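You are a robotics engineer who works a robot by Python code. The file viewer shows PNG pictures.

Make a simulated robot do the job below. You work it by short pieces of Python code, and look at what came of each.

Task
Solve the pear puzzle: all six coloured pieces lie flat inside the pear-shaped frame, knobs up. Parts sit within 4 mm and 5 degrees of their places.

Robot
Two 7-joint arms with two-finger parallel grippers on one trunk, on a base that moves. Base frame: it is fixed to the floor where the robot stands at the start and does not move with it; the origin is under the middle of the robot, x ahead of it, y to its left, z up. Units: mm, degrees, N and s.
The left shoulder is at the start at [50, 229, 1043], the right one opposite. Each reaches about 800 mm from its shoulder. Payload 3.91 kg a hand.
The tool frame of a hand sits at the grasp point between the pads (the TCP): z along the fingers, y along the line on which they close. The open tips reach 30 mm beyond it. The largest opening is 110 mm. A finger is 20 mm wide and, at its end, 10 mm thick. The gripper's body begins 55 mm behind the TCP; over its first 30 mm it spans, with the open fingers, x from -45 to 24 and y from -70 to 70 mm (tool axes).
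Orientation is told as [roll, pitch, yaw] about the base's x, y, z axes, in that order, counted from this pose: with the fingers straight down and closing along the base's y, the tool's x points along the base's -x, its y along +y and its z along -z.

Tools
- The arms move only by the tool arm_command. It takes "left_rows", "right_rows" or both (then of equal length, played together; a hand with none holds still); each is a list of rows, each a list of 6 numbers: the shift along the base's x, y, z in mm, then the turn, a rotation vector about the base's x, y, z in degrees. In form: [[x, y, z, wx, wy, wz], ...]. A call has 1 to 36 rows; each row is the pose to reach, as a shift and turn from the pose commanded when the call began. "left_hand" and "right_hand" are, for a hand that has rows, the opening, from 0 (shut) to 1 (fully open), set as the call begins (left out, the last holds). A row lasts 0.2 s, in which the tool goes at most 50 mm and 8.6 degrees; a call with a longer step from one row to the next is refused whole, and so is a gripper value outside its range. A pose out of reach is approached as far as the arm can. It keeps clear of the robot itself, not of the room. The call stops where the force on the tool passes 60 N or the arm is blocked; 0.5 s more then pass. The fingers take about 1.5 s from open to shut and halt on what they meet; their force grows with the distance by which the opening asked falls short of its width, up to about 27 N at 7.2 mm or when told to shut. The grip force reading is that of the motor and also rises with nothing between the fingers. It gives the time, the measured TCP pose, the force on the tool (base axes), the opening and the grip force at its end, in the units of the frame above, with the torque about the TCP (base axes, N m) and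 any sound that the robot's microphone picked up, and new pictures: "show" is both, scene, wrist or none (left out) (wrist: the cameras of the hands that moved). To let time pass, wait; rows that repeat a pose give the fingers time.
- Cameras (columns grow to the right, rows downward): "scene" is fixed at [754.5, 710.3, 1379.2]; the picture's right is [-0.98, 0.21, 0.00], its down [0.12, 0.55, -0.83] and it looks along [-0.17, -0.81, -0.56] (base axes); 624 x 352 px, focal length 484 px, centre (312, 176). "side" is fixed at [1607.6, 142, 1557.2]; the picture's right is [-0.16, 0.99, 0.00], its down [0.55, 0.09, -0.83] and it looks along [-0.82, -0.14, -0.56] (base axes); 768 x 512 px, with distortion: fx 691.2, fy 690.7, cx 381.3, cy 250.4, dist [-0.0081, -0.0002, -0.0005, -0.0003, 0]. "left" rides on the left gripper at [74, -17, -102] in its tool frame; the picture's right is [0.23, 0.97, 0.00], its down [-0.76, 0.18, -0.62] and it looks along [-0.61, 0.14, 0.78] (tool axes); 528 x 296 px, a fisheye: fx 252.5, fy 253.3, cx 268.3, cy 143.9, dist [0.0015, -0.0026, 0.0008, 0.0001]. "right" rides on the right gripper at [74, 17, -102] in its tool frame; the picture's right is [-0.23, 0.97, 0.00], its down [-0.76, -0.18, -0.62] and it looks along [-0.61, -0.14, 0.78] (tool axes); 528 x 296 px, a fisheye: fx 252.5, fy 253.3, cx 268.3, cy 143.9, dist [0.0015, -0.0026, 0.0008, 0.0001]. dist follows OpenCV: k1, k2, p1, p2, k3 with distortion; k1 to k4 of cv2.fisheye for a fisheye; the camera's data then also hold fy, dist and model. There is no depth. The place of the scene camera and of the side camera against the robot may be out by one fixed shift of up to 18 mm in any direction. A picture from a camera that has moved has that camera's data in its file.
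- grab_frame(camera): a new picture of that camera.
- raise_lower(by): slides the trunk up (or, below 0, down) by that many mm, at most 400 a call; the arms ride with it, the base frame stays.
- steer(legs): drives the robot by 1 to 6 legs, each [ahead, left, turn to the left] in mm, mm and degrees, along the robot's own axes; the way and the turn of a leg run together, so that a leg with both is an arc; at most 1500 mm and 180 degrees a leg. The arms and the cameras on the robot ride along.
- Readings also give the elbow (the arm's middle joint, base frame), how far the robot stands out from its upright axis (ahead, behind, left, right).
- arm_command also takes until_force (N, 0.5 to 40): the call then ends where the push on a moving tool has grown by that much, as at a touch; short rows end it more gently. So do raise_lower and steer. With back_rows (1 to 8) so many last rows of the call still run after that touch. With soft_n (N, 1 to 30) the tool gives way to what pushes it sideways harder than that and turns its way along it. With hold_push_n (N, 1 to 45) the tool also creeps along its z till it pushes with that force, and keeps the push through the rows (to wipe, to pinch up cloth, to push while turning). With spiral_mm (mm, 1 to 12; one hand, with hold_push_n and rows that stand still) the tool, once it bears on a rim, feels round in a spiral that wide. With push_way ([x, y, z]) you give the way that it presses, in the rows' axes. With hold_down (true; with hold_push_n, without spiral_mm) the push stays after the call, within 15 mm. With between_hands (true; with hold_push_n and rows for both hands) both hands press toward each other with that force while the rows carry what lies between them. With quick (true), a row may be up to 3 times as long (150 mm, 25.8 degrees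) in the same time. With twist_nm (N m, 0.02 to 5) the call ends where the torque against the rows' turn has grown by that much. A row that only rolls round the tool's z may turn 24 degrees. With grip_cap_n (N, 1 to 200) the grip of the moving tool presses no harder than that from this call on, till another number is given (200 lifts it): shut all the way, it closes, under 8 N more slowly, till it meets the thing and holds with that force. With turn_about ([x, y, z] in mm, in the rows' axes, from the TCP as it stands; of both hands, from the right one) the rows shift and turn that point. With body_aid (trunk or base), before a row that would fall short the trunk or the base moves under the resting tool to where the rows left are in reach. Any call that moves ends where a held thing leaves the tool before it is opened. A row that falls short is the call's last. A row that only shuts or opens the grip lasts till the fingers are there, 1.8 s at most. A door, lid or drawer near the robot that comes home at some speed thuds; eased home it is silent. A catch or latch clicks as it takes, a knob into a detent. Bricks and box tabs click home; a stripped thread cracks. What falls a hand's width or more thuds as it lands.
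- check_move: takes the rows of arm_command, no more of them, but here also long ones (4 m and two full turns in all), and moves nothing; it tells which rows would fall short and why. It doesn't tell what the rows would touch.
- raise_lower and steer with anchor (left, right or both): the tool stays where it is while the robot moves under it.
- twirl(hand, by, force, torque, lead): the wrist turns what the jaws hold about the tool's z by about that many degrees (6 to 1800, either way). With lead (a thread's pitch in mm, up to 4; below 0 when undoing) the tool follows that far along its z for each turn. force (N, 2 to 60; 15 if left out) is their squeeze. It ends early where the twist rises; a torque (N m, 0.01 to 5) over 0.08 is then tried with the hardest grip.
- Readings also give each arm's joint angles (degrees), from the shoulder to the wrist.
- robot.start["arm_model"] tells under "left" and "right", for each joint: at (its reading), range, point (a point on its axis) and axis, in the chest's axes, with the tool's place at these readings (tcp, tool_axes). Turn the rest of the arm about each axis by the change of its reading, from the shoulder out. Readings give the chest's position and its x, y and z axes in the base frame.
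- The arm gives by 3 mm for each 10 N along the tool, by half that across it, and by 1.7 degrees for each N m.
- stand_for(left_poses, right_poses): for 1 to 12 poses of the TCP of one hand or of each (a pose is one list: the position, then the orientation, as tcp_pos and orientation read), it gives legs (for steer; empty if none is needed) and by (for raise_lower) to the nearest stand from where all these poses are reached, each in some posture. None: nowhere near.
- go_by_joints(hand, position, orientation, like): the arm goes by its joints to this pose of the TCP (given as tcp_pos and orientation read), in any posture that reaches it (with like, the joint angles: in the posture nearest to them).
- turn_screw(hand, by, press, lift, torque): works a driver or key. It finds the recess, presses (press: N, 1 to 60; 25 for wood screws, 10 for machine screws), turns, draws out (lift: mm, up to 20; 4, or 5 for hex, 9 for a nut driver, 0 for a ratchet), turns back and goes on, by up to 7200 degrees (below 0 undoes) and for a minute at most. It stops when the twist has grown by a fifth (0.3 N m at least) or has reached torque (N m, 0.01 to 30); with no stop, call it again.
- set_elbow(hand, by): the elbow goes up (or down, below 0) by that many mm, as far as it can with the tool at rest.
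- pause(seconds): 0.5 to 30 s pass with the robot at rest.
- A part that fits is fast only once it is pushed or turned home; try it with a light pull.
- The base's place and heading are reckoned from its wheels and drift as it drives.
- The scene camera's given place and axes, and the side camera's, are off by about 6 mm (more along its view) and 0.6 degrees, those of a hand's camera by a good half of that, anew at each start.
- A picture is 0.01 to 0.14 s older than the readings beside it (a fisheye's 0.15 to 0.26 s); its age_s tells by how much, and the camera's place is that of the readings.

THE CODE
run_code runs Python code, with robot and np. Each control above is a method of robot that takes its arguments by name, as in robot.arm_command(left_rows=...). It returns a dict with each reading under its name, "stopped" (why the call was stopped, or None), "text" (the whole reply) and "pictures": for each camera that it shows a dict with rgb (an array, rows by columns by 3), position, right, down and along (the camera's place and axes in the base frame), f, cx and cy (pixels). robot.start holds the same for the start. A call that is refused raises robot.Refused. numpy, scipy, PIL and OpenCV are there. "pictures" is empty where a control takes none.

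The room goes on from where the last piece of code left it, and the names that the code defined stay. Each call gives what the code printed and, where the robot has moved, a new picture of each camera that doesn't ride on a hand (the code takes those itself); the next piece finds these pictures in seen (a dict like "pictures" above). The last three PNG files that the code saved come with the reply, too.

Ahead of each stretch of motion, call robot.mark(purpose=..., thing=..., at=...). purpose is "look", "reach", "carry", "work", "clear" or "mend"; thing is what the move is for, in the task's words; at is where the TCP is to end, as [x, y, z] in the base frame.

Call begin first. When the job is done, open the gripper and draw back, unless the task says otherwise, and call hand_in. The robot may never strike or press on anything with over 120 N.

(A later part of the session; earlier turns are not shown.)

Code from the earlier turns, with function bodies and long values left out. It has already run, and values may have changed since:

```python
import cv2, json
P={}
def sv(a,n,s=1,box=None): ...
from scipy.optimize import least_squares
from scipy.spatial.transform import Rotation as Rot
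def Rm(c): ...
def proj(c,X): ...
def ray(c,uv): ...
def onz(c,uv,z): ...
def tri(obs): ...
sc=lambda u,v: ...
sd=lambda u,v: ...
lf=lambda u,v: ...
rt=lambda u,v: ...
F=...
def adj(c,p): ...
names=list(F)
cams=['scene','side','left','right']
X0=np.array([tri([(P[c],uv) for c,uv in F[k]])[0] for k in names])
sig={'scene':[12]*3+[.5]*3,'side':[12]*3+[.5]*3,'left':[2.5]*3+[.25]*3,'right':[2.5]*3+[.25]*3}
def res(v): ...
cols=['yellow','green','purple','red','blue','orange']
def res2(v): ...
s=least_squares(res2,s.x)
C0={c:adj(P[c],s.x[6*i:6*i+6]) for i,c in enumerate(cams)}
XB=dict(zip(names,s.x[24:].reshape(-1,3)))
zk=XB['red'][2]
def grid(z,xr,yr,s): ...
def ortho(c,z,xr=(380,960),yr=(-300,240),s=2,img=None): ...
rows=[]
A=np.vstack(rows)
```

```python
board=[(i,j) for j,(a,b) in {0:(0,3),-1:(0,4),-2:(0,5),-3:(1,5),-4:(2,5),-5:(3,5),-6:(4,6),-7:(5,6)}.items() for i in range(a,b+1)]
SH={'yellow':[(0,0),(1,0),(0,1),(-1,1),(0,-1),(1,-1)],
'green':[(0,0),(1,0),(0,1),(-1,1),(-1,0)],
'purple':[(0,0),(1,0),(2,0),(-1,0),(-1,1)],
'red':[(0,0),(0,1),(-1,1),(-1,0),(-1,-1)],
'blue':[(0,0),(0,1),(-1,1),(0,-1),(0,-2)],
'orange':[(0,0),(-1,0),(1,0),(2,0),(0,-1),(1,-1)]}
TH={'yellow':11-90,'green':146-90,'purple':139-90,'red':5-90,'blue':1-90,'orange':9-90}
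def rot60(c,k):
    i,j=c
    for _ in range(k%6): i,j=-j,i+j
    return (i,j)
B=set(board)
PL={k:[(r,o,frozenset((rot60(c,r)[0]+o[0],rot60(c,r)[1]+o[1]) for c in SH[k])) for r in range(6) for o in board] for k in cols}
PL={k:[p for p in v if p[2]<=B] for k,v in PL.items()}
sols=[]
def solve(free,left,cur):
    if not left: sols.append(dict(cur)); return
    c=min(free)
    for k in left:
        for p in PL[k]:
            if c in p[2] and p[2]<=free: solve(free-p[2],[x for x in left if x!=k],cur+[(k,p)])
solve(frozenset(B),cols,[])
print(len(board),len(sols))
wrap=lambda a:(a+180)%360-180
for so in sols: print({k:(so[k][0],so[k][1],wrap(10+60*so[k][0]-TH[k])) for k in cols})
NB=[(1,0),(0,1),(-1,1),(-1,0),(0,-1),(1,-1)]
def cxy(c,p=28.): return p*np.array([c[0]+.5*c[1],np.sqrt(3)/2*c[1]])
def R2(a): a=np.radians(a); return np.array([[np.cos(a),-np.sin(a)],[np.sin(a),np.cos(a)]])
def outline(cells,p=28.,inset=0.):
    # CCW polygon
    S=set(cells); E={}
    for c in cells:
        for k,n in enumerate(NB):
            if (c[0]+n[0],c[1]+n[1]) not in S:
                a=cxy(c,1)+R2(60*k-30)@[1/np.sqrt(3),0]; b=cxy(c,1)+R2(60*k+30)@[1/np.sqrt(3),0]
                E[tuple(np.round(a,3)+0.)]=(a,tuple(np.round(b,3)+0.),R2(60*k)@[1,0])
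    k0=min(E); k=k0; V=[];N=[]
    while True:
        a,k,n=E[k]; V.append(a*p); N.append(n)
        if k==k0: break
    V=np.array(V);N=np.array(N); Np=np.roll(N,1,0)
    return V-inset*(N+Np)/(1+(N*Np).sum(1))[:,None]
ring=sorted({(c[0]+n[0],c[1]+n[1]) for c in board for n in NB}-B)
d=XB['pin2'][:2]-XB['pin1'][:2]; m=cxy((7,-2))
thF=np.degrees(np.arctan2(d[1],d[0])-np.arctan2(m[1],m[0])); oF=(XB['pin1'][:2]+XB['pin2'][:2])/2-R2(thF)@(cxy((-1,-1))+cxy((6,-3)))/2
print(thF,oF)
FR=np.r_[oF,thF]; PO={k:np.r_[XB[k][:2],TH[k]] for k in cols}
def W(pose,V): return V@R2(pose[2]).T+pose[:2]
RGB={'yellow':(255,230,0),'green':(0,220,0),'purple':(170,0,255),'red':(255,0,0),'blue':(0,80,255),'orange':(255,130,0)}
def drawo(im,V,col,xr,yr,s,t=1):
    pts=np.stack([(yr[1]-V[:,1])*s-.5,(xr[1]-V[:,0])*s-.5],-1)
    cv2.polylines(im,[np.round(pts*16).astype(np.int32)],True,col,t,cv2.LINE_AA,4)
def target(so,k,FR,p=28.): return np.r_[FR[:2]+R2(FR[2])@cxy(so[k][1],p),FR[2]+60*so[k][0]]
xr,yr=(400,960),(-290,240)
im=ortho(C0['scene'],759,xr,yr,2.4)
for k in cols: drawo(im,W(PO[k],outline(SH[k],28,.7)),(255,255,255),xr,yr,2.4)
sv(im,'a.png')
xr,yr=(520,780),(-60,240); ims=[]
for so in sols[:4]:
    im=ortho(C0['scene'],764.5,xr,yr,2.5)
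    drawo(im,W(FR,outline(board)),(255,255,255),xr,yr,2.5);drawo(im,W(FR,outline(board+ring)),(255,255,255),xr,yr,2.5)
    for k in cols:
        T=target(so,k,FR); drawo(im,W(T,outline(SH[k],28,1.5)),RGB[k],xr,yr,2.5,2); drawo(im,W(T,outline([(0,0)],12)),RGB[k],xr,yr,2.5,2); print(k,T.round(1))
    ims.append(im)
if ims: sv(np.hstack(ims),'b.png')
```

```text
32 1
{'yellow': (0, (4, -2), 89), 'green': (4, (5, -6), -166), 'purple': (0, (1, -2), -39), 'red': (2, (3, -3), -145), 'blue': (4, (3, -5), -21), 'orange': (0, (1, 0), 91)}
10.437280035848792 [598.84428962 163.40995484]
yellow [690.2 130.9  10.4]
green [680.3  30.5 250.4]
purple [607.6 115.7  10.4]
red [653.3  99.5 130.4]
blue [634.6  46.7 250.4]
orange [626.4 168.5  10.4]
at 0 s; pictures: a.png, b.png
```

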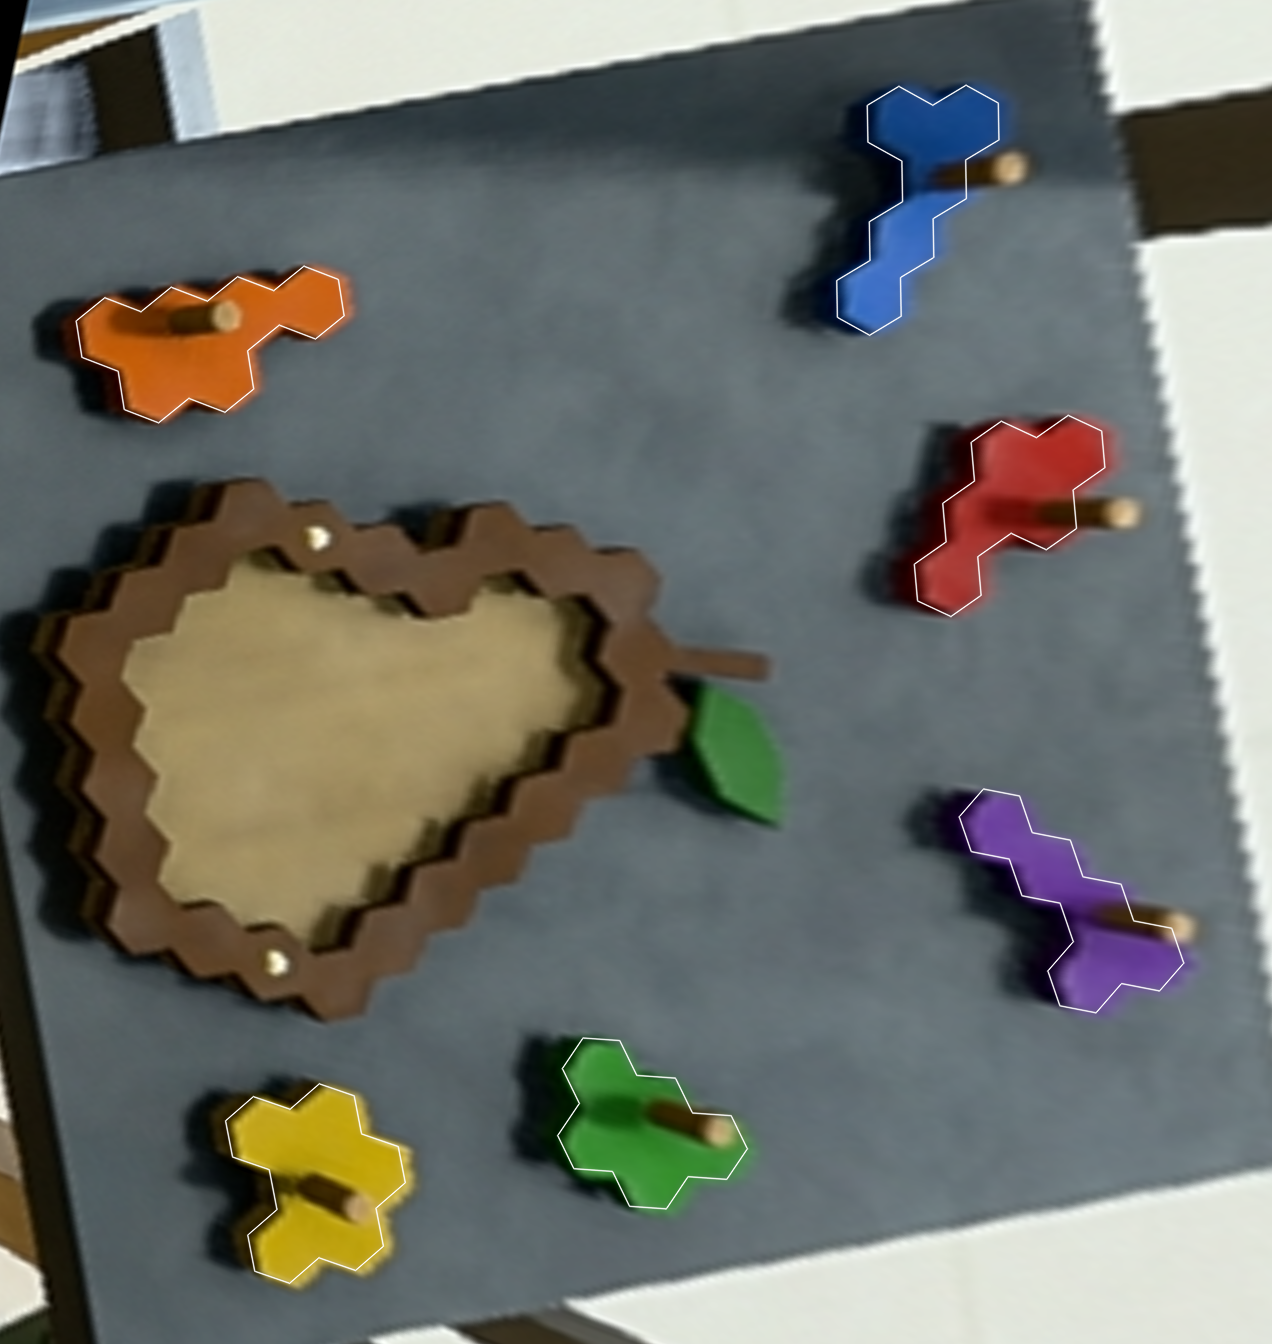

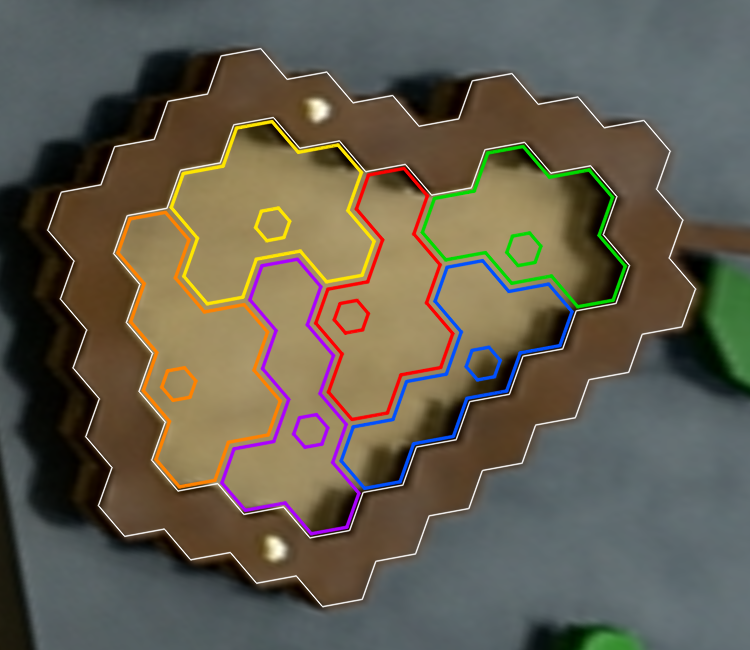

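```python
so=sols[0]
TG={k:target(so,k,FR) for k in cols}
DT={k:wrap(TG[k][2]-PO[k][2]) for k in cols}; print(DT)
def ps(k,y0,z=795): return [[*PO[k][:2],z,0,0,y0],[*TG[k][:2],z+5,0,0,y0+DT[k]]]
L=ps('yellow',-45)+ps('orange',-45); Rr=ps('blue',10)+ps('red',72)+ps('purple',20)+ps('green',83)
fl=lambda A:[[float(x) for x in a] for a in A]
for kw in [dict(left_poses=fl(L)),dict(right_poses=fl(Rr)),dict(left_poses=fl(L),right_poses=fl(Rr))]:
    try: print(robot.stand_for(**kw)['text'])
    except Exception as e: print(e)
sv(P['scene']['rgb'],'a.png',4,(290,0,624,352))
sv(P['side']['rgb'],'b.png',4,(280,0,600,280))
sv(P['right']['rgb'],'c.png',3)
```

```text
{'yellow': np.float64(89.4372800358488), 'green': np.float64(-165.5627199641512), 'purple': np.float64(-38.5627199641512), 'red': np.float64(-144.5627199641512), 'blue': np.float64(-20.562719964151256), 'orange': np.float64(91.4372800358488)}
legs: [[150.0, -150.0, 0.0], [0.0, 0.0, -30.0]]
by: 100.0
legs: [[150.0, -75.0, 0.0], [0.0, 0.0, 60.0]]
by: 100.0
legs: None
by: None
at 0 s; pictures: scene, side, a.png, b.png, c.png
```

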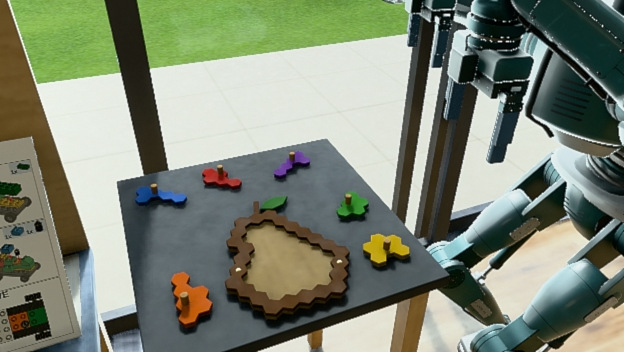

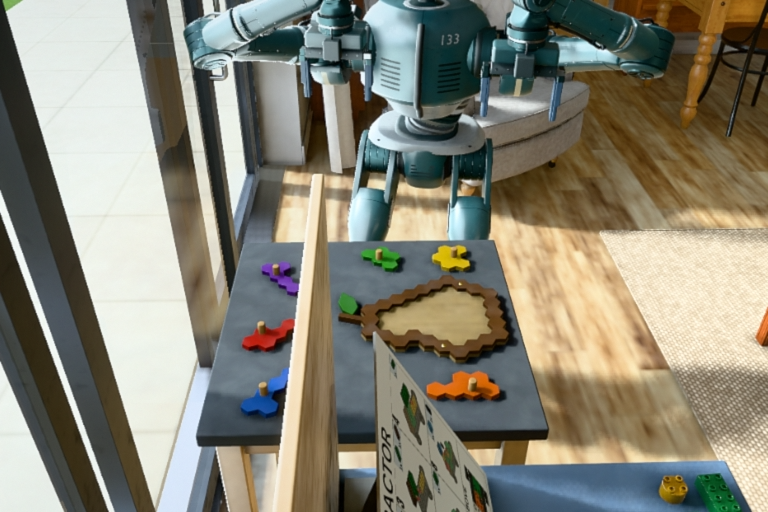

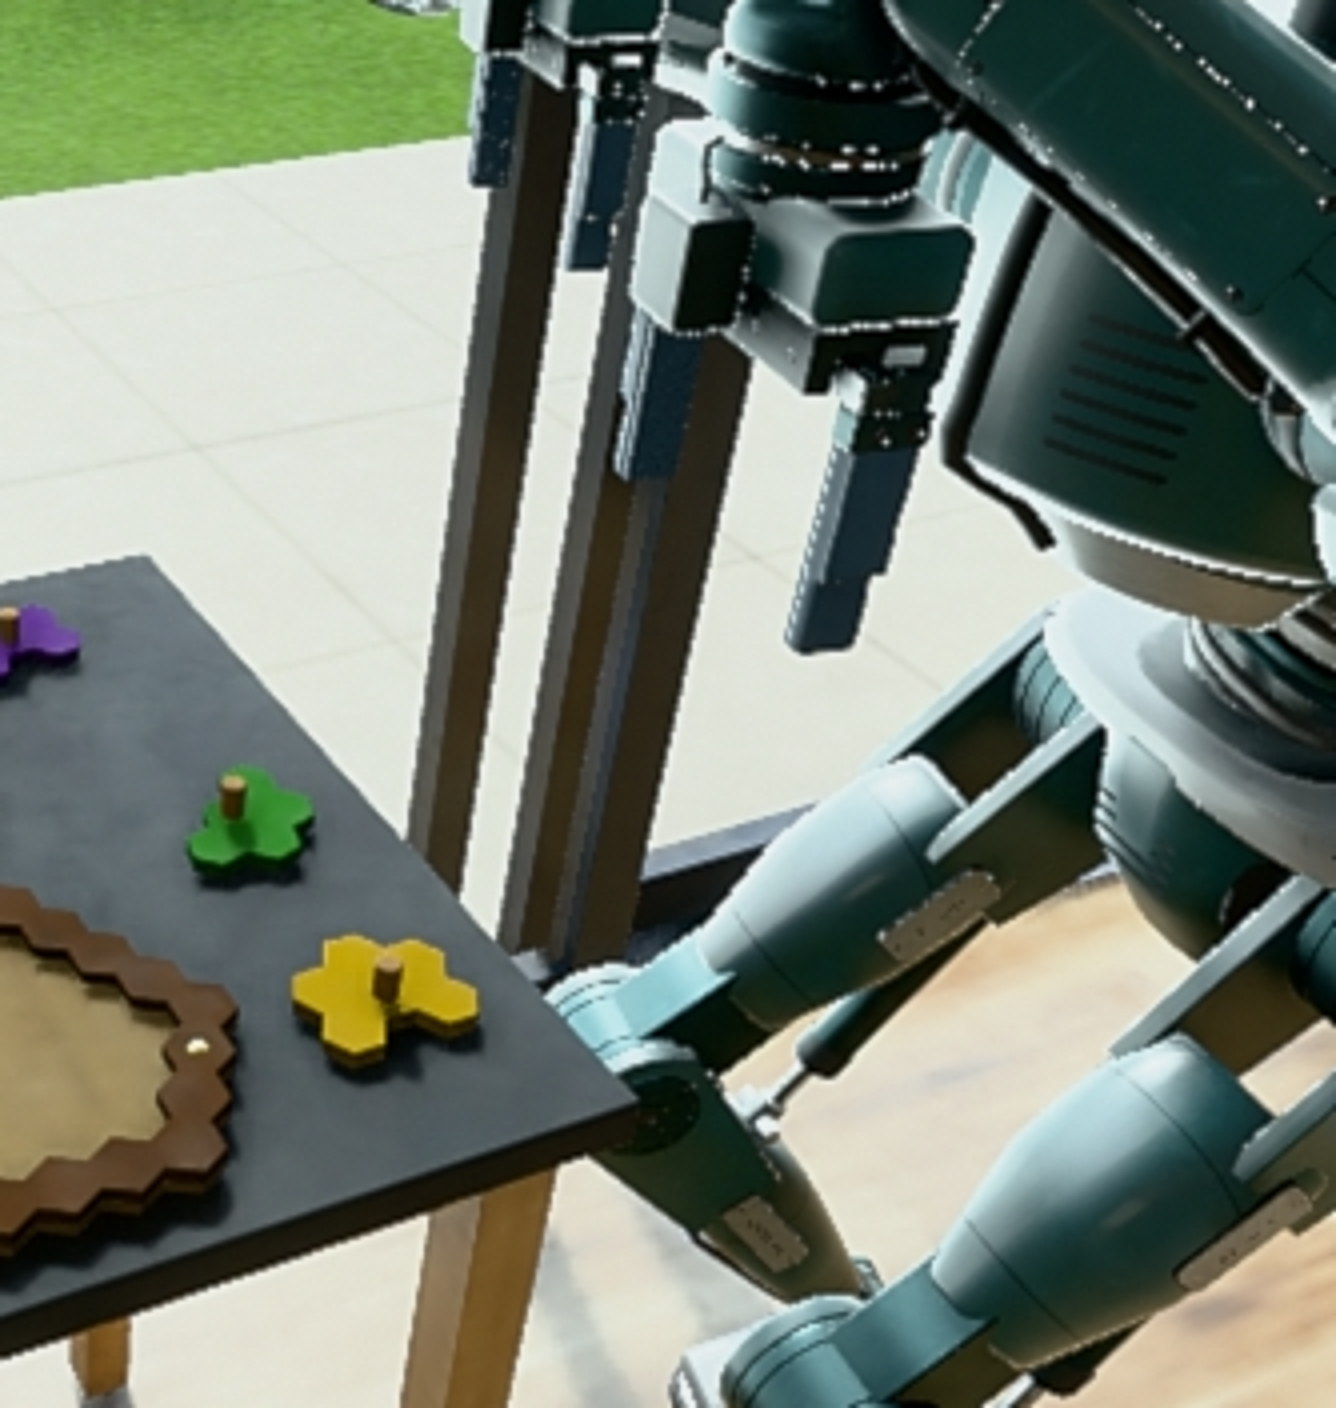

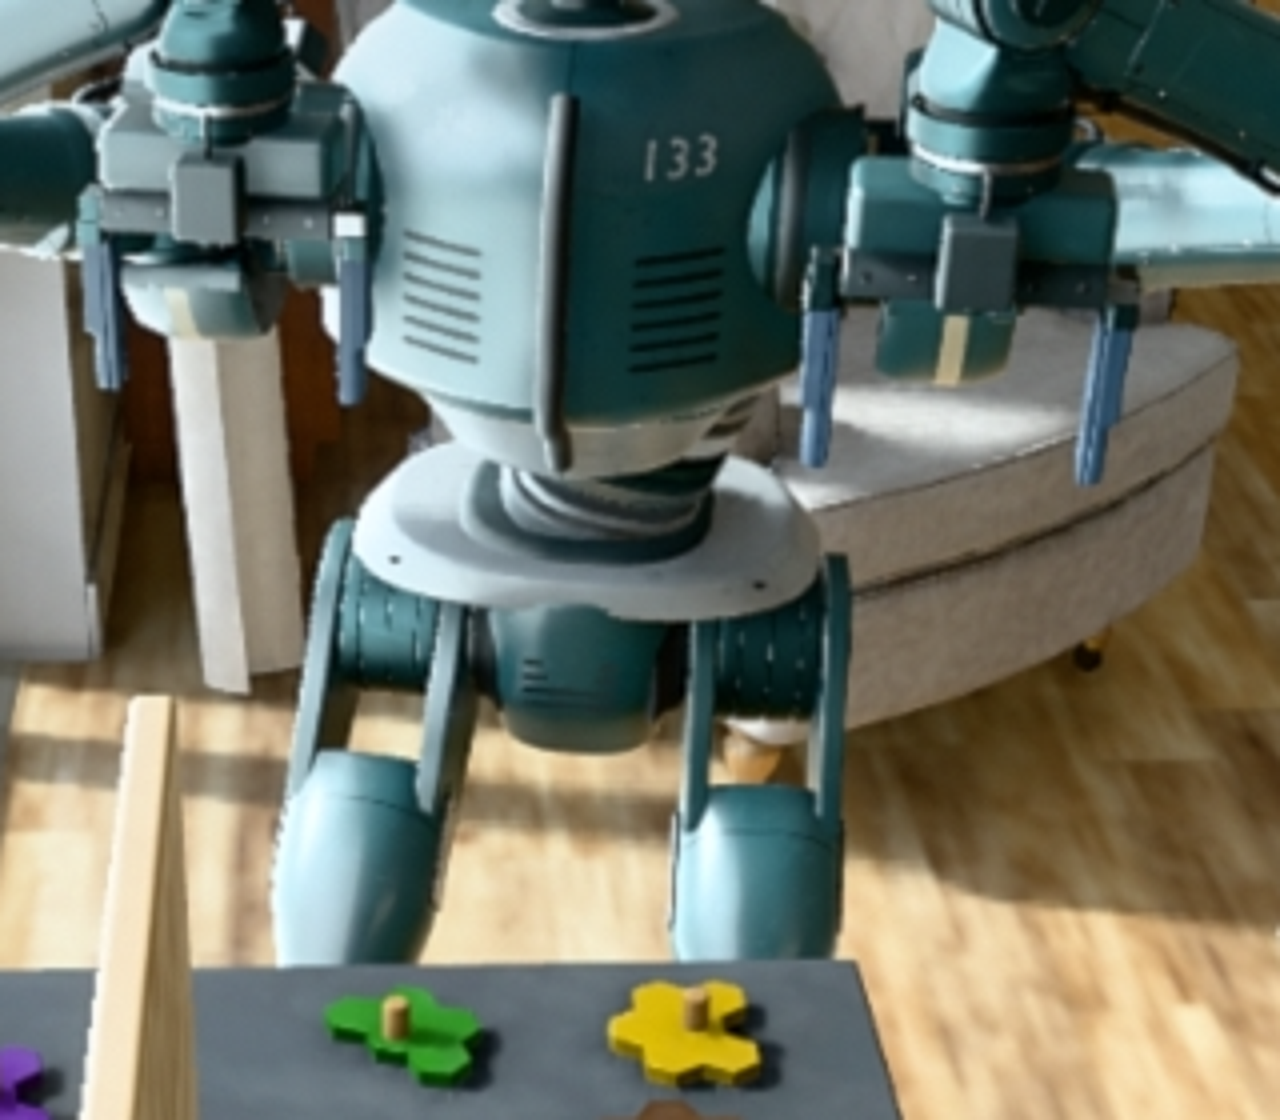

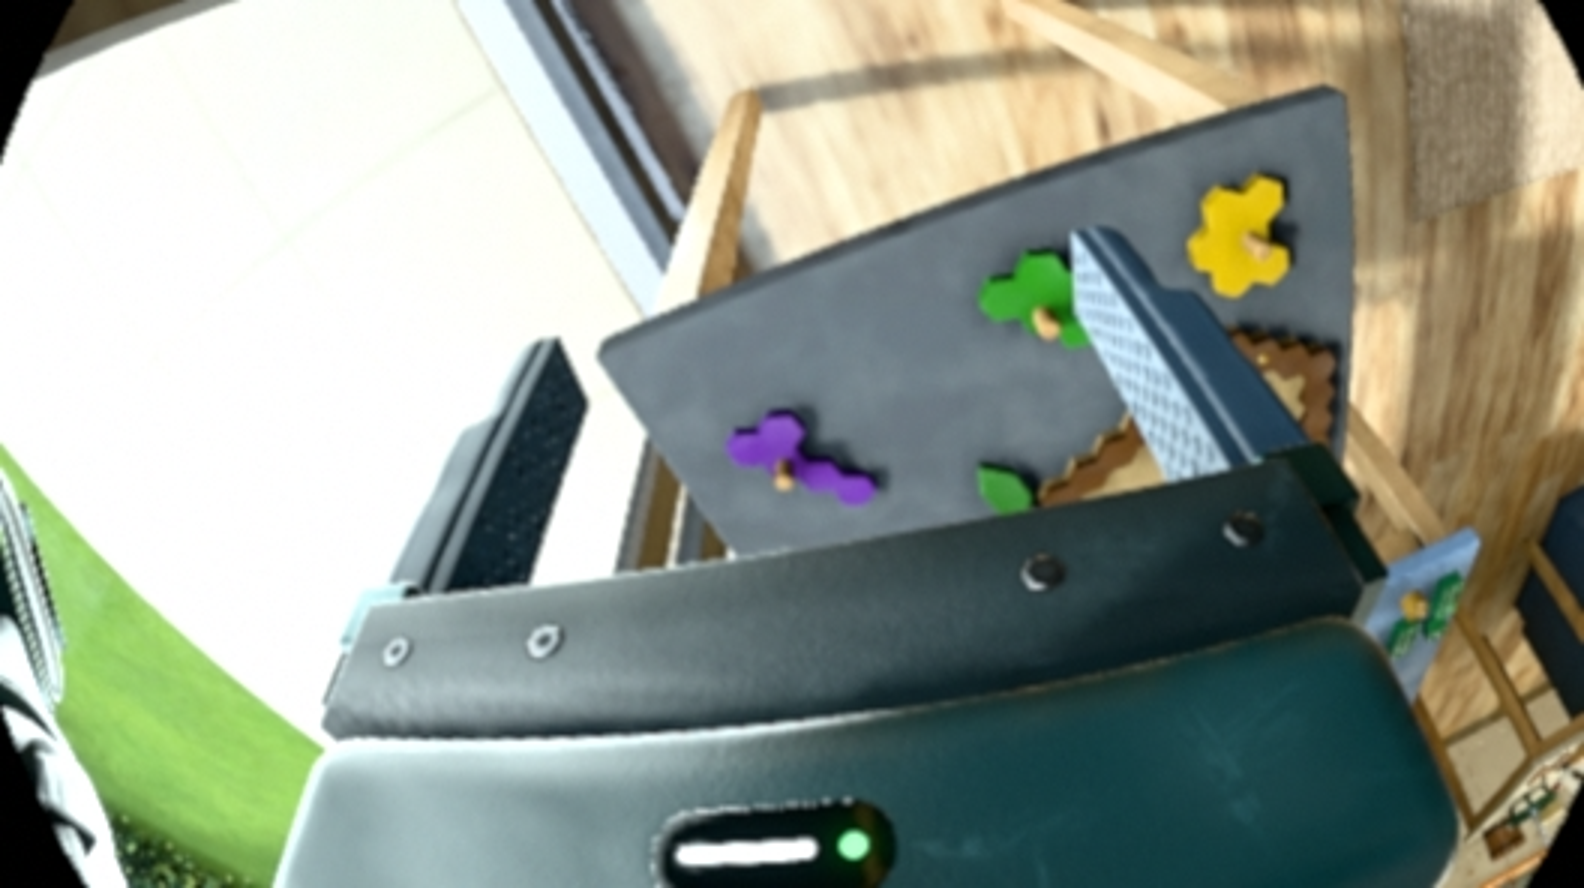

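```python
tc=np.array([423.3,-64.]); 
def TB(X): X=np.asarray(X); return np.r_[R2(-10.5)@(X[:2]-tc),X[2:]].round(0)
s2=lambda u,v:(C0['scene'],np.array([290+u/4,v/4])); d2=lambda u,v:(C0['side'],np.array([280+u/4,v/4])); r3=lambda u,v:(C0['right'],np.array([u/3,v/3]))
print('robot',TB([2,-1,0]))
for n,o in {'Rthigh top':[s2(925,775),d2(368,757)],'Lthigh top':[s2(1225,1070),d2(760,790)],'chest bar':[s2(952,455),d2(548,420)]}.items():
    X,e=tri(o); print(n,X.round(),TB(X),e)
for n,(c,uv),z in [('foot of near right leg',r3(745,92),0),('wall sill',r3(520,0),0),('wall sill',r3(700,200),0),('sill side',(C0['side'],(282,170)),0),('sill side',(C0['side'],(276,238)),0),('sill side',(C0['side'],(212,500)),0),('post base',s2(625,965),0),('glass side',(C0['side'],(262,165)),40),('glass side',(C0['side'],(160,505)),40)]:
    X=onz(c,np.array(uv),z); print(n,X.round(),TB(X))
def ony(c,uv,y):
    d=ray(c,uv); return c['position']+d*(y-c['position'][1])/d[1]
for n,o,y in [('R knee front',s2(550,1000),-130),('R knee hub',s2(660,1115),-90),('L knee front',s2(722,1380),130),('pelvis front',s2(1110,735),0),('white thing',s2(675,1380),-130)]:
    print(n,ony(*o,y).round())
print('white thing on z', onz(*s2(675,1380),60).round())
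# table legs: rays projected on planes
for n,o in {'NL leg':[s2(470,1250),r3(1150,75)]}.items():
    for z in (300,500,600,680): print(n,z,[TB(onz(*q,z)) for q in o])
for z in (0,100,200,400,600): print('NL in right',z,TB(onz(*r3(1010,12),z)),TB(onz(*r3(1190,118),z)),TB(onz(*r3(1245,100),z)),'NR',TB(onz(*r3(762,100),z)),TB(onz(*r3(738,275),z)))
# board beyond the table
print(tri([(C0['side'],np.array([375,332.])),(C0['scene'],np.array([32,138.]))]))
# arm model
AM=robot.start['arm_model']
def fk(h,q):
    m=AM[h]; R=np.eye(3); t=np.zeros(3); pts=[]
    for i in range(7):
        p=np.array(m['point'][i]); a=np.array(m['axis'][i]); a=a/np.linalg.norm(a)
        pts.append(R@p+t)
        Ri=Rot.from_rotvec(a*np.radians(q[i]-m['at'][i])).as_matrix()
        t=R@(p-Ri@p)+t; R=R@Ri
    return R@np.array(m['tcp'])+t, R@np.array(m['tool_axes']).T, pts
q=np.array(AM['right']['at'])
for e in (2,10,20,30,40,60):
    q[3]=e; p=fk('right',q)[2]; print(e,np.linalg.norm(p[5]-p[1]))
```

```text
robot [-403.  139.    0.]
Rthigh top [   2. -131.  637.] [-427.   11.  637.] [array([-0.3,  0.6]), array([-0.2, -0.7])]
Lthigh top [-16. 130. 627.] [-396.  271.  627.] [array([-0.4,  1. ]), array([-0.3, -0.8])]
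chest bar [157.  -2. 947.] [-250.  109.  947.] [array([-0.1,  0.3]), array([-0.1, -0.3])]
foot of near right leg [ 483. -277.    0.] [  20. -220.    0.]
wall sill [ 236. -570.    0.] [-277. -464.    0.]
wall sill [ 640. -394.    0.] [ 153. -364.    0.]
sill side [-1232.  -778.     0.] [-1758.  -400.     0.]
sill side [-654. -640.    0.] [-1165.  -370.     0.]
sill side [ 571. -457.    0.] [  74. -413.    0.]
post base [-150. -638.    0.] [-668. -459.    0.]
glass side [-1192.  -861.    40.] [-1734.  -489.    40.]
glass side [ 633. -565.   40.] [ 115. -531.   40.]
R knee front [ 236. -130.  491.]
R knee hub [161. -90. 408.]
L knee front [237. 130. 438.]
pelvis front [  7.   0. 763.]
white thing [  56. -130.   39.]
white thing on z [  67. -117.   60.]
NL leg 300 [array([-143.,   -1.,  300.]), array([111., 287., 300.])]
NL leg 500 [array([-30., 132., 500.]), array([ 43., 214., 500.])]
NL leg 600 [array([ 27., 199., 600.]), array([  8., 178., 600.])]
NL leg 680 [array([ 72., 252., 680.]), array([-19., 149., 680.])]
NL in right 0 [ 49. 202.   0.] [307. 451.   0.] [303. 563.   0.] NR [  42. -202.    0.] [ 303. -368.    0.]
NL in right 100 [ 29. 182. 100.] [264. 410. 100.] [261. 512. 100.] NR [  23. -187.  100.] [ 261. -339.  100.]
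NL in right 200 [  9. 162. 200.] [222. 369. 200.] [219. 462. 200.] NR [   3. -172.  200.] [ 219. -309.  200.]
NL in right 400 [-31. 123. 400.] [138. 287. 400.] [135. 360. 400.] NR [ -36. -142.  400.] [ 135. -251.  400.]
NL in right 600 [-71.  84. 600.] [ 53. 204. 600.] [ 51. 259. 600.] NR [ -75. -112.  600.] [  51. -192.  600.]
(array([1005.68342108,   44.24898609, 1017.32600219]), [array([-0.1, -0.1]), array([-0. ,  0.1])])
2 610.600948299336
10 611.1595554653707
20 607.6728541203267
30 599.5626360269532
40 586.8906761427226
60 548.2816658619411
at 0 s; pictures: none, as the robot has not moved
```

```python
robot.mark(purpose="reach",thing="green piece",at=[475,25,1057])
r=robot.steer(legs=[[140,93,10.5]])
print(r['text'])
LOG=[]
def snap(tag,rr=None):
    g=robot.grab_frame(camera='right'); c=g['pictures']['right']
    src=g if 'right_tcp_pos' in g else rr
    e=dict(tag=tag,c=c,pos=np.array(src['right_tcp_pos'],float),ori=np.array(src['right_orientation'],float),w=src['right_grip_width']); LOG.append(e); return e
LOG.append(dict(tag='start',c=P['right'],pos=np.array(robot.start['right_tcp_pos']),ori=np.array(robot.start['right_orientation']),w=109.9))
e=snap('stand1',r); print({k:v for k,v in e['c'].items() if k!='rgb'},e['pos'],e['ori'])
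L1=robot.grab_frame(camera='left')['pictures']['left']
sv(e['c']['rgb'],'a.png',3); sv(L1['rgb'],'b.png',3)
```

```text
time: 5.9
left_tcp_pos: [476.9, 351.3, 1074.8]
left_orientation: [0.1, 0.0, 8.6]
left_force: [-0.5, 0.0, 0.7]
left_ft_torque: [0.02, -0.02, -0.04]
left_grip_width: 109.8
left_gripper_force: 0.1
left_joint angles: [111.1, 45.5, -75.5, 100.9, -68.0, 115.2, -117.7]
left_elbow: [302.7, 557.5, 1132.5]
right_tcp_pos: [447.0, -5.2, 1057.6]
right_orientation: [0.0, 0.0, 8.5]
right_force: [-0.8, 0.6, 0.1]
right_ft_torque: [0.03, 0.0, -0.02]
right_grip_width: 109.9
right_gripper_force: 0.1
right_joint angles: [103.6, 38.4, -62.9, 117.1, -61.9, 115.2, -92.2]
right_elbow: [460.6, -272.0, 1113.0]
trunk travel left (down, up): [-263.0, 240.0]
robot x, y, heading: [108.9, 86.2, 8.6]
stands out: [451.0, 295.0, 505.0, 477.0]
chest position: [107.2, 86.5, 1044.0]
chest axes: [[0.989, 0.148, 0.0], [-0.148, 0.989, 0.0], [0.0, 0.0, 1.0]]
stops so far: 1
stopped in leg 1: the robot was blocked (the scanner: something stands in the base's way); the commanded pose is now the measured one
{'position': array([ 3.7040e+02, -7.0000e-01,  1.1599e+03]), 'right': array([ 8.170e-02,  9.967e-01, -1.000e-04]), 'down': array([ 0.7812, -0.0639,  0.621 ]), 'along': array([ 0.6189, -0.0508, -0.7839]), 'f': 252.5, 'cx': 268.3, 'cy': 143.9, 'fy': 253.3, 'dist': array([ 0.0015, -0.0026,  0.0008,  0.0001]), 'model': 'fisheye', 'age_s': 0.211} [ 447.    -5.2 1057.6] [0.  0.  8.5]
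at 6 s; pictures: scene, side, a.png, b.png
```

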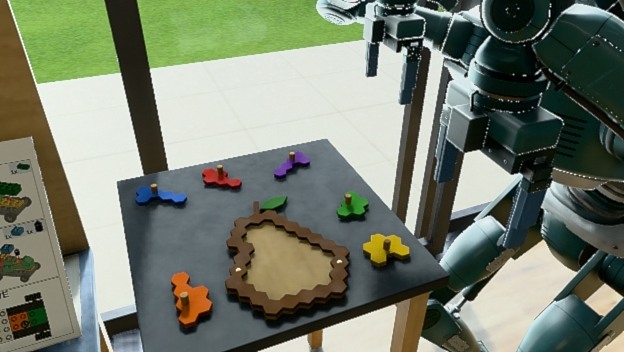

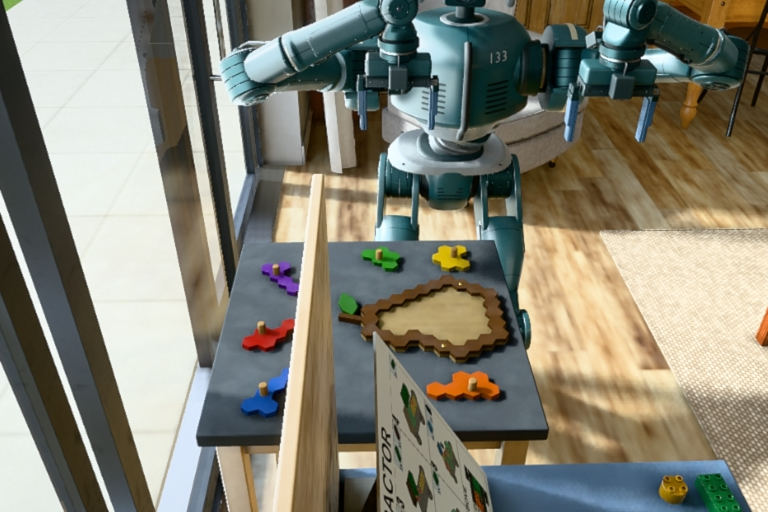

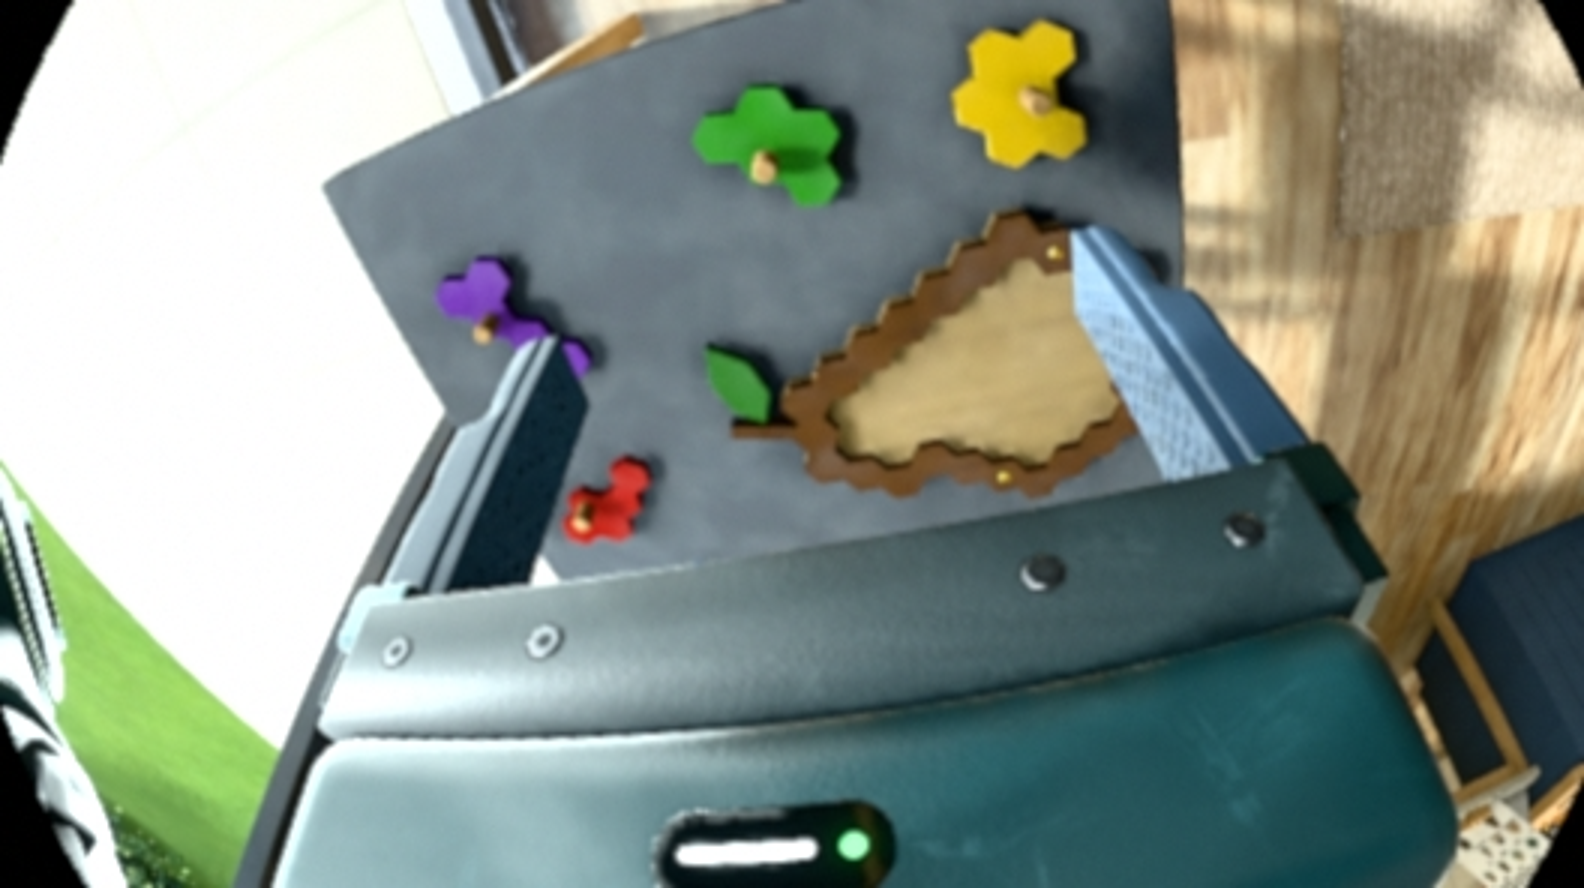

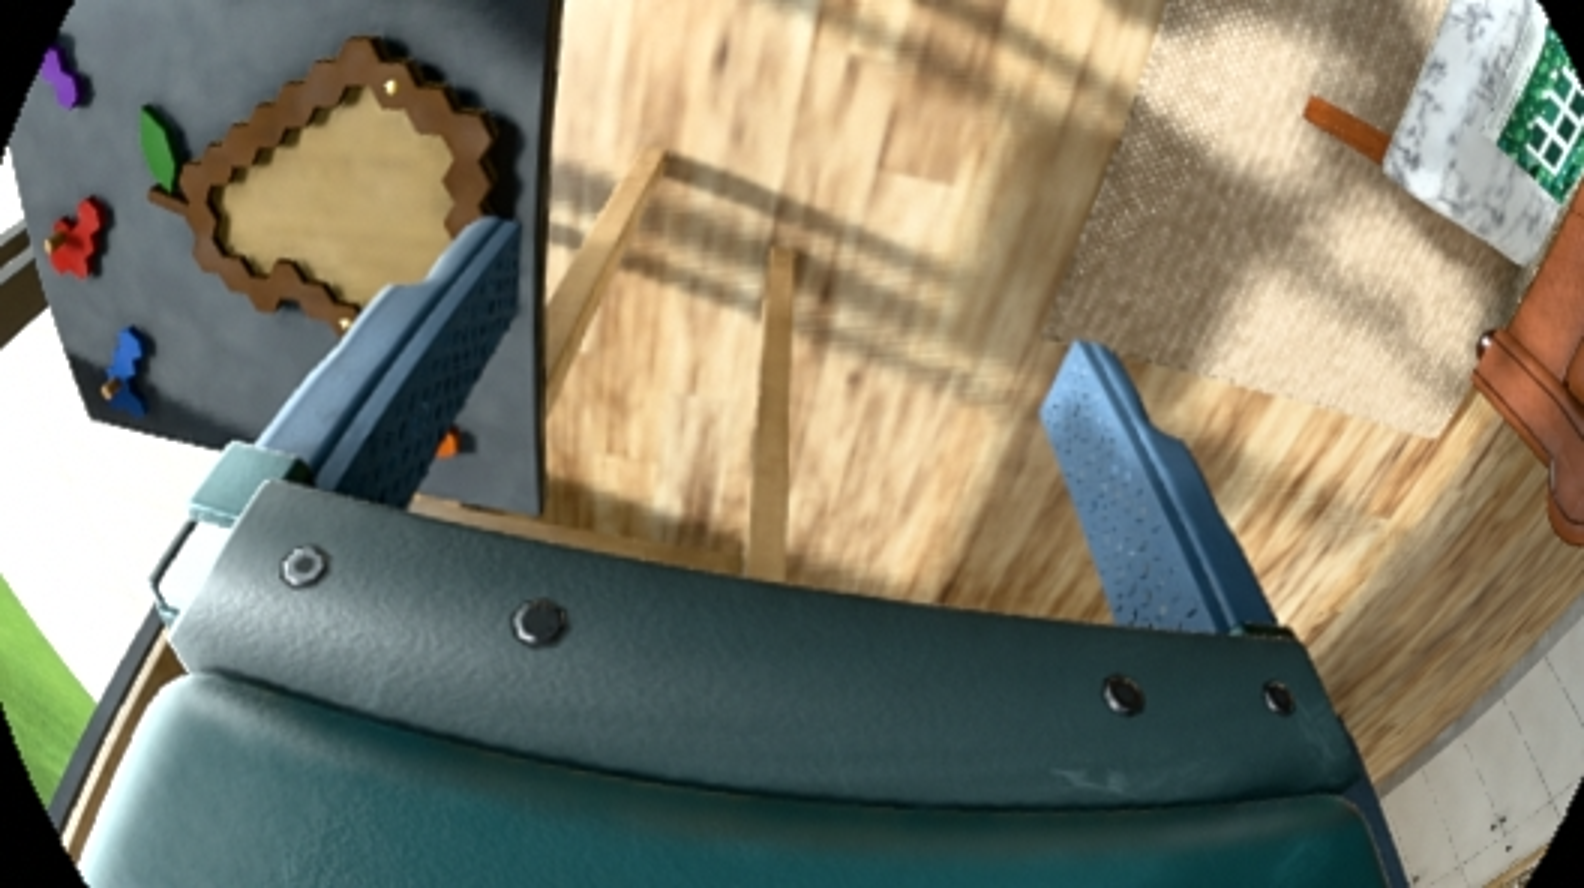

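```python
from scipy.ndimage import map_coordinates, gaussian_filter
R0=np.diag([-1.,1,-1])
def Rtool(o): return Rot.from_euler('xyz',o,degrees=True).as_matrix()@R0
for e in LOG:
    R=Rtool(e['ori']); print(R.T@(e['c']['position']-e['pos']),(Rm(e['c'])@R).round(4))
HEp=np.mean([Rtool(e['ori']).T@(e['c']['position']-e['pos']) for e in LOG],0)
HER=Rot.from_matrix([(Rm(e['c'])@Rtool(e['ori'])).T for e in LOG]).mean().as_matrix()  # columns: cam axes in tool
def cam(e,h=np.zeros(6),d=np.zeros(6)):
    R=Rot.from_rotvec(np.radians(d[3:])).as_matrix()@Rtool(e['ori']); c=dict(e['c'])
    c['position']=e['pos']+d[:3]+R@(HEp+h[:3]); A=R@Rot.from_rotvec(np.radians(h[3:])).as_matrix()@HER
    c['right'],c['down'],c['along']=A.T; return c
e=LOG[1]; c=cam(e)
for k,uv,z in [('green',(762,170),781),('yellow',(1041,103),781),('purple',(483,334),781),('red',(581,524),781),('pin1',(1053,253),766.5),('pin2',(1004,477),766.5),('c_nr',(324,188),749)]:
    X=onz(c,np.array(uv)/3,z); print(k,X.round(1),(X-XB[k]).round(1))
# finger corners in tool frame
ct=dict(e['c']); ct['position']=HEp; ct['right'],ct['down'],ct['along']=HER.T
for p in [(10,55,30),(-10,55,30),(10,-55,30),(-10,-55,30),(10,65,30),(10,-65,30)]: print(p,(proj(ct,np.array(p,float))*3).round())
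def smooth(t): return t*t*(3-2*t)
def ease(n,a=0.25):
    t=np.arange(1,n+1)/n; v=1/(1-a)
    return np.where(t<a,v*t*t/(2*a),np.where(t>1-a,1-v*(1-t)**2/(2*a),v*(t-a/2)))
def mkrows(p0,o0,p1,dyaw,zc=None,vmax=40,wmax=8.3,level=True,up=.3,dn=.3):
    # straight, or an arch over height zc that leaves and arrives vertically; turn by dyaw and level the tool
    p0=np.array(p0,float);p1=np.array(p1,float); s=np.linspace(0,1,801)
    if zc is None: g=s; Pp=p0+np.outer(s,p1-p0)
    else:
        g=smooth(np.clip((s-.12)/.82,0,1)); Pp=p0+np.outer(g,p1-p0)
        Pp[:,2]=p0[2]+(zc-p0[2])*smooth(np.clip(s/up,0,1))+(p1[2]-zc)*smooth(np.clip((s-1+dn)/dn,0,1))
    cost=np.r_[0,np.cumsum(np.maximum(np.linalg.norm(np.diff(Pp,axis=0)*[1,1,1 if zc is None else 1.6],axis=1)/vmax,abs(np.diff(g)*dyaw)/wmax)+1e-9)]
    n=max(3,int(np.ceil(cost[-1]+3))); a=min(.5,3/n); n=max(n,int(np.ceil(cost[-1]/(1-a))))
    si=np.interp(ease(n,a)*cost[-1],cost,s); rows=[]
    tilt=(Rot.from_euler('z',o0[2],degrees=True)*Rot.from_euler('xyz',o0,degrees=True).inv()).as_rotvec()*(1 if level else 0)
    for x in si:
        gi=np.interp(x,s,g); p=[np.interp(x,s,Pp[:,i]) for i in range(3)]
        w=(Rot.from_euler('z',dyaw*gi,degrees=True)*Rot.from_rotvec(tilt*gi)).as_rotvec(degrees=True)
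        rows.append([float(round(v,3)) for v in np.r_[p-p0,w]])
    return rows
def brief(r):
    print({k:r[k] for k in ['time','stopped','right_tcp_pos','right_orientation','right_force','right_ft_torque','right_grip_width','right_gripper_force','right_joint angles','right_elbow','chest position'] if k in r})
    for l in r['text'].split('\n'):
        if any(w in l.lower() for w in ['sound','mean','short','heard','stop']): print('  >',l)
g=onz(c,np.array((762,170))/3,781)
rows=mkrows(r['right_tcp_pos'],r['right_orientation'],[g[0],g[1],835],-15-8.5)
print(len(rows),rows[-1]); print(robot.check_move(right_rows=rows)['text'])
p0=np.array(r['right_tcp_pos'])
print(robot.check_move(right_rows=[[*(np.array(p)-p0).tolist(),0,0,y] for p,y in [([g[0],g[1],792],-23.5),([590,0,850],-100),([680,30,800],-179)]])['text'])
```

```text
[  74.48087739   17.68073729 -103.53946317] [[-2.282e-01  9.736e-01  9.000e-04]
 [-7.608e-01 -1.778e-01 -6.241e-01]
 [-6.075e-01 -1.431e-01  7.813e-01]]
[  75.09347278   15.77277228 -102.3       ] [[-2.281e-01  9.737e-01  1.000e-04]
 [-7.632e-01 -1.787e-01 -6.210e-01]
 [-6.046e-01 -1.417e-01  7.839e-01]]
green [497.2 -32.6 781. ] [-0.9  0.2 -0.1]
yellow [467.2 113.7 781. ] [ 0.4  0.6 -0.1]
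purple [ 578.6 -216.6  781. ] [-1.4  0.4 -0.1]
red [ 744.4 -196.   781. ] [-1.9 -1.4 -0. ]
pin1 [561.7 130.5 766.5] [ 0.3 -1.5 -0. ]
pin2 [735.7 113.2 766.5] [-0.8 -1.5 -0.1]
c_nr [ 472.9 -318.3  749. ] [ 2.2 -0.8 -0. ]
(10, 55, 30) [1072.  225.]
(-10, 55, 30) [1076.  312.]
(10, -55, 30) [546. 334.]
(-10, -55, 30) [581. 408.]
(10, 65, 30) [1119.  218.]
(10, -65, 30) [506. 345.]
9 [50.151, -27.427, -222.6, 0.0, 0.0, -23.5]
every row is in reach
every row is in reach
at 6 s; pictures: scene, side
```

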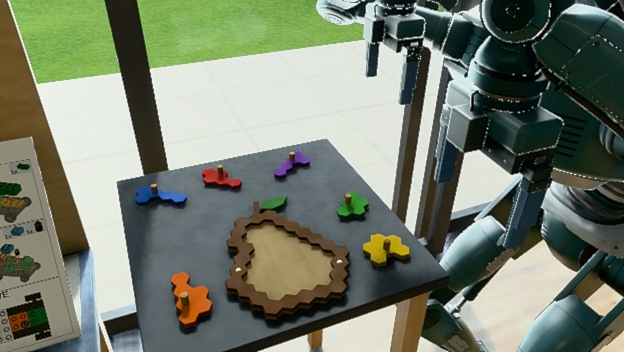

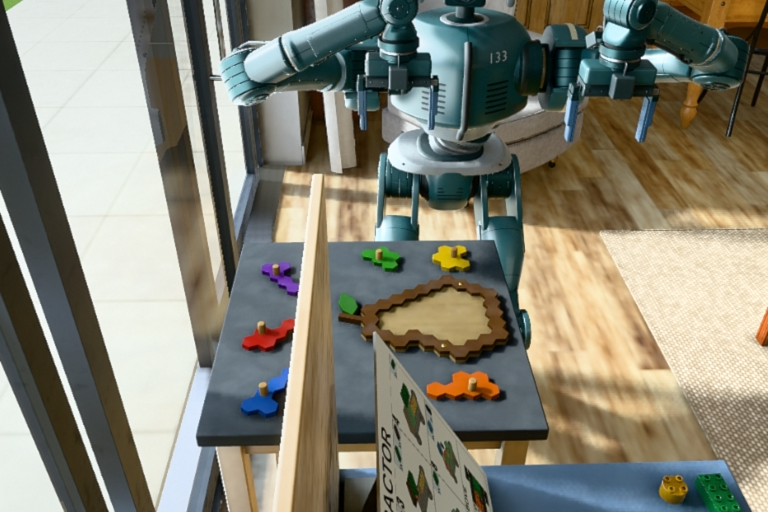

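```python
robot.mark(purpose="reach",thing="green piece",at=[497,-33,793])
CMD=np.array(r['right_tcp_pos'],float); CY=r['right_orientation'][2]
def go(rows,tag=None,**kw):
    global r,CMD,CY
    r=robot.arm_command(right_rows=rows,**kw); brief(r)
    if r['stopped']: CMD=np.array(r['right_tcp_pos'],float); CY=CY+wrap(r['right_orientation'][2]-CY)
    else: CMD=CMD+np.array(rows[-1][:3]); CY+=rows[-1][5]
    print('cmd',CMD.round(1),round(CY,1))
    if tag:
        e=snap(tag,r); e['cmd']=CMD.copy(); e['cy']=CY; e['q']=r['right_joint angles']; R=Rtool(e['ori'])
        print('snap',e['pos'],e['ori'],(R.T@(e['c']['position']-e['pos'])).round(1),(Rm(e['c'])@R)[2].round(4)); return e
e=go(rows,'green_pre',right_hand=0.33)
sv(e['c']['rgb'],'a.png',3)
```

```text
{'time': 8.0, 'stopped': None, 'right_tcp_pos': [498.4, -35.0, 835.3], 'right_orientation': [-0.2, 0.3, -15.0], 'right_force': [0.5, 0.9, 1.1], 'right_ft_torque': [0.06, -0.01, 0.02], 'right_grip_width': 37.1, 'right_gripper_force': 0.1, 'right_joint angles': [88.0, 50.8, -91.2, 123.4, -92.3, 88.6, -84.0], 'right_elbow': [430.9, -328.3, 1033.3], 'chest position': [107.2, 86.5, 1043.8]}
  > stops so far: 1
cmd [497.2 -32.6 835. ] -15.0
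snap [498.4 -35.  835.3] [ -0.2   0.3 -15. ] [  74.8   17.6 -104.7] [-0.6062 -0.1402  0.7828]
at 8 s; pictures: scene, side, a.png
```

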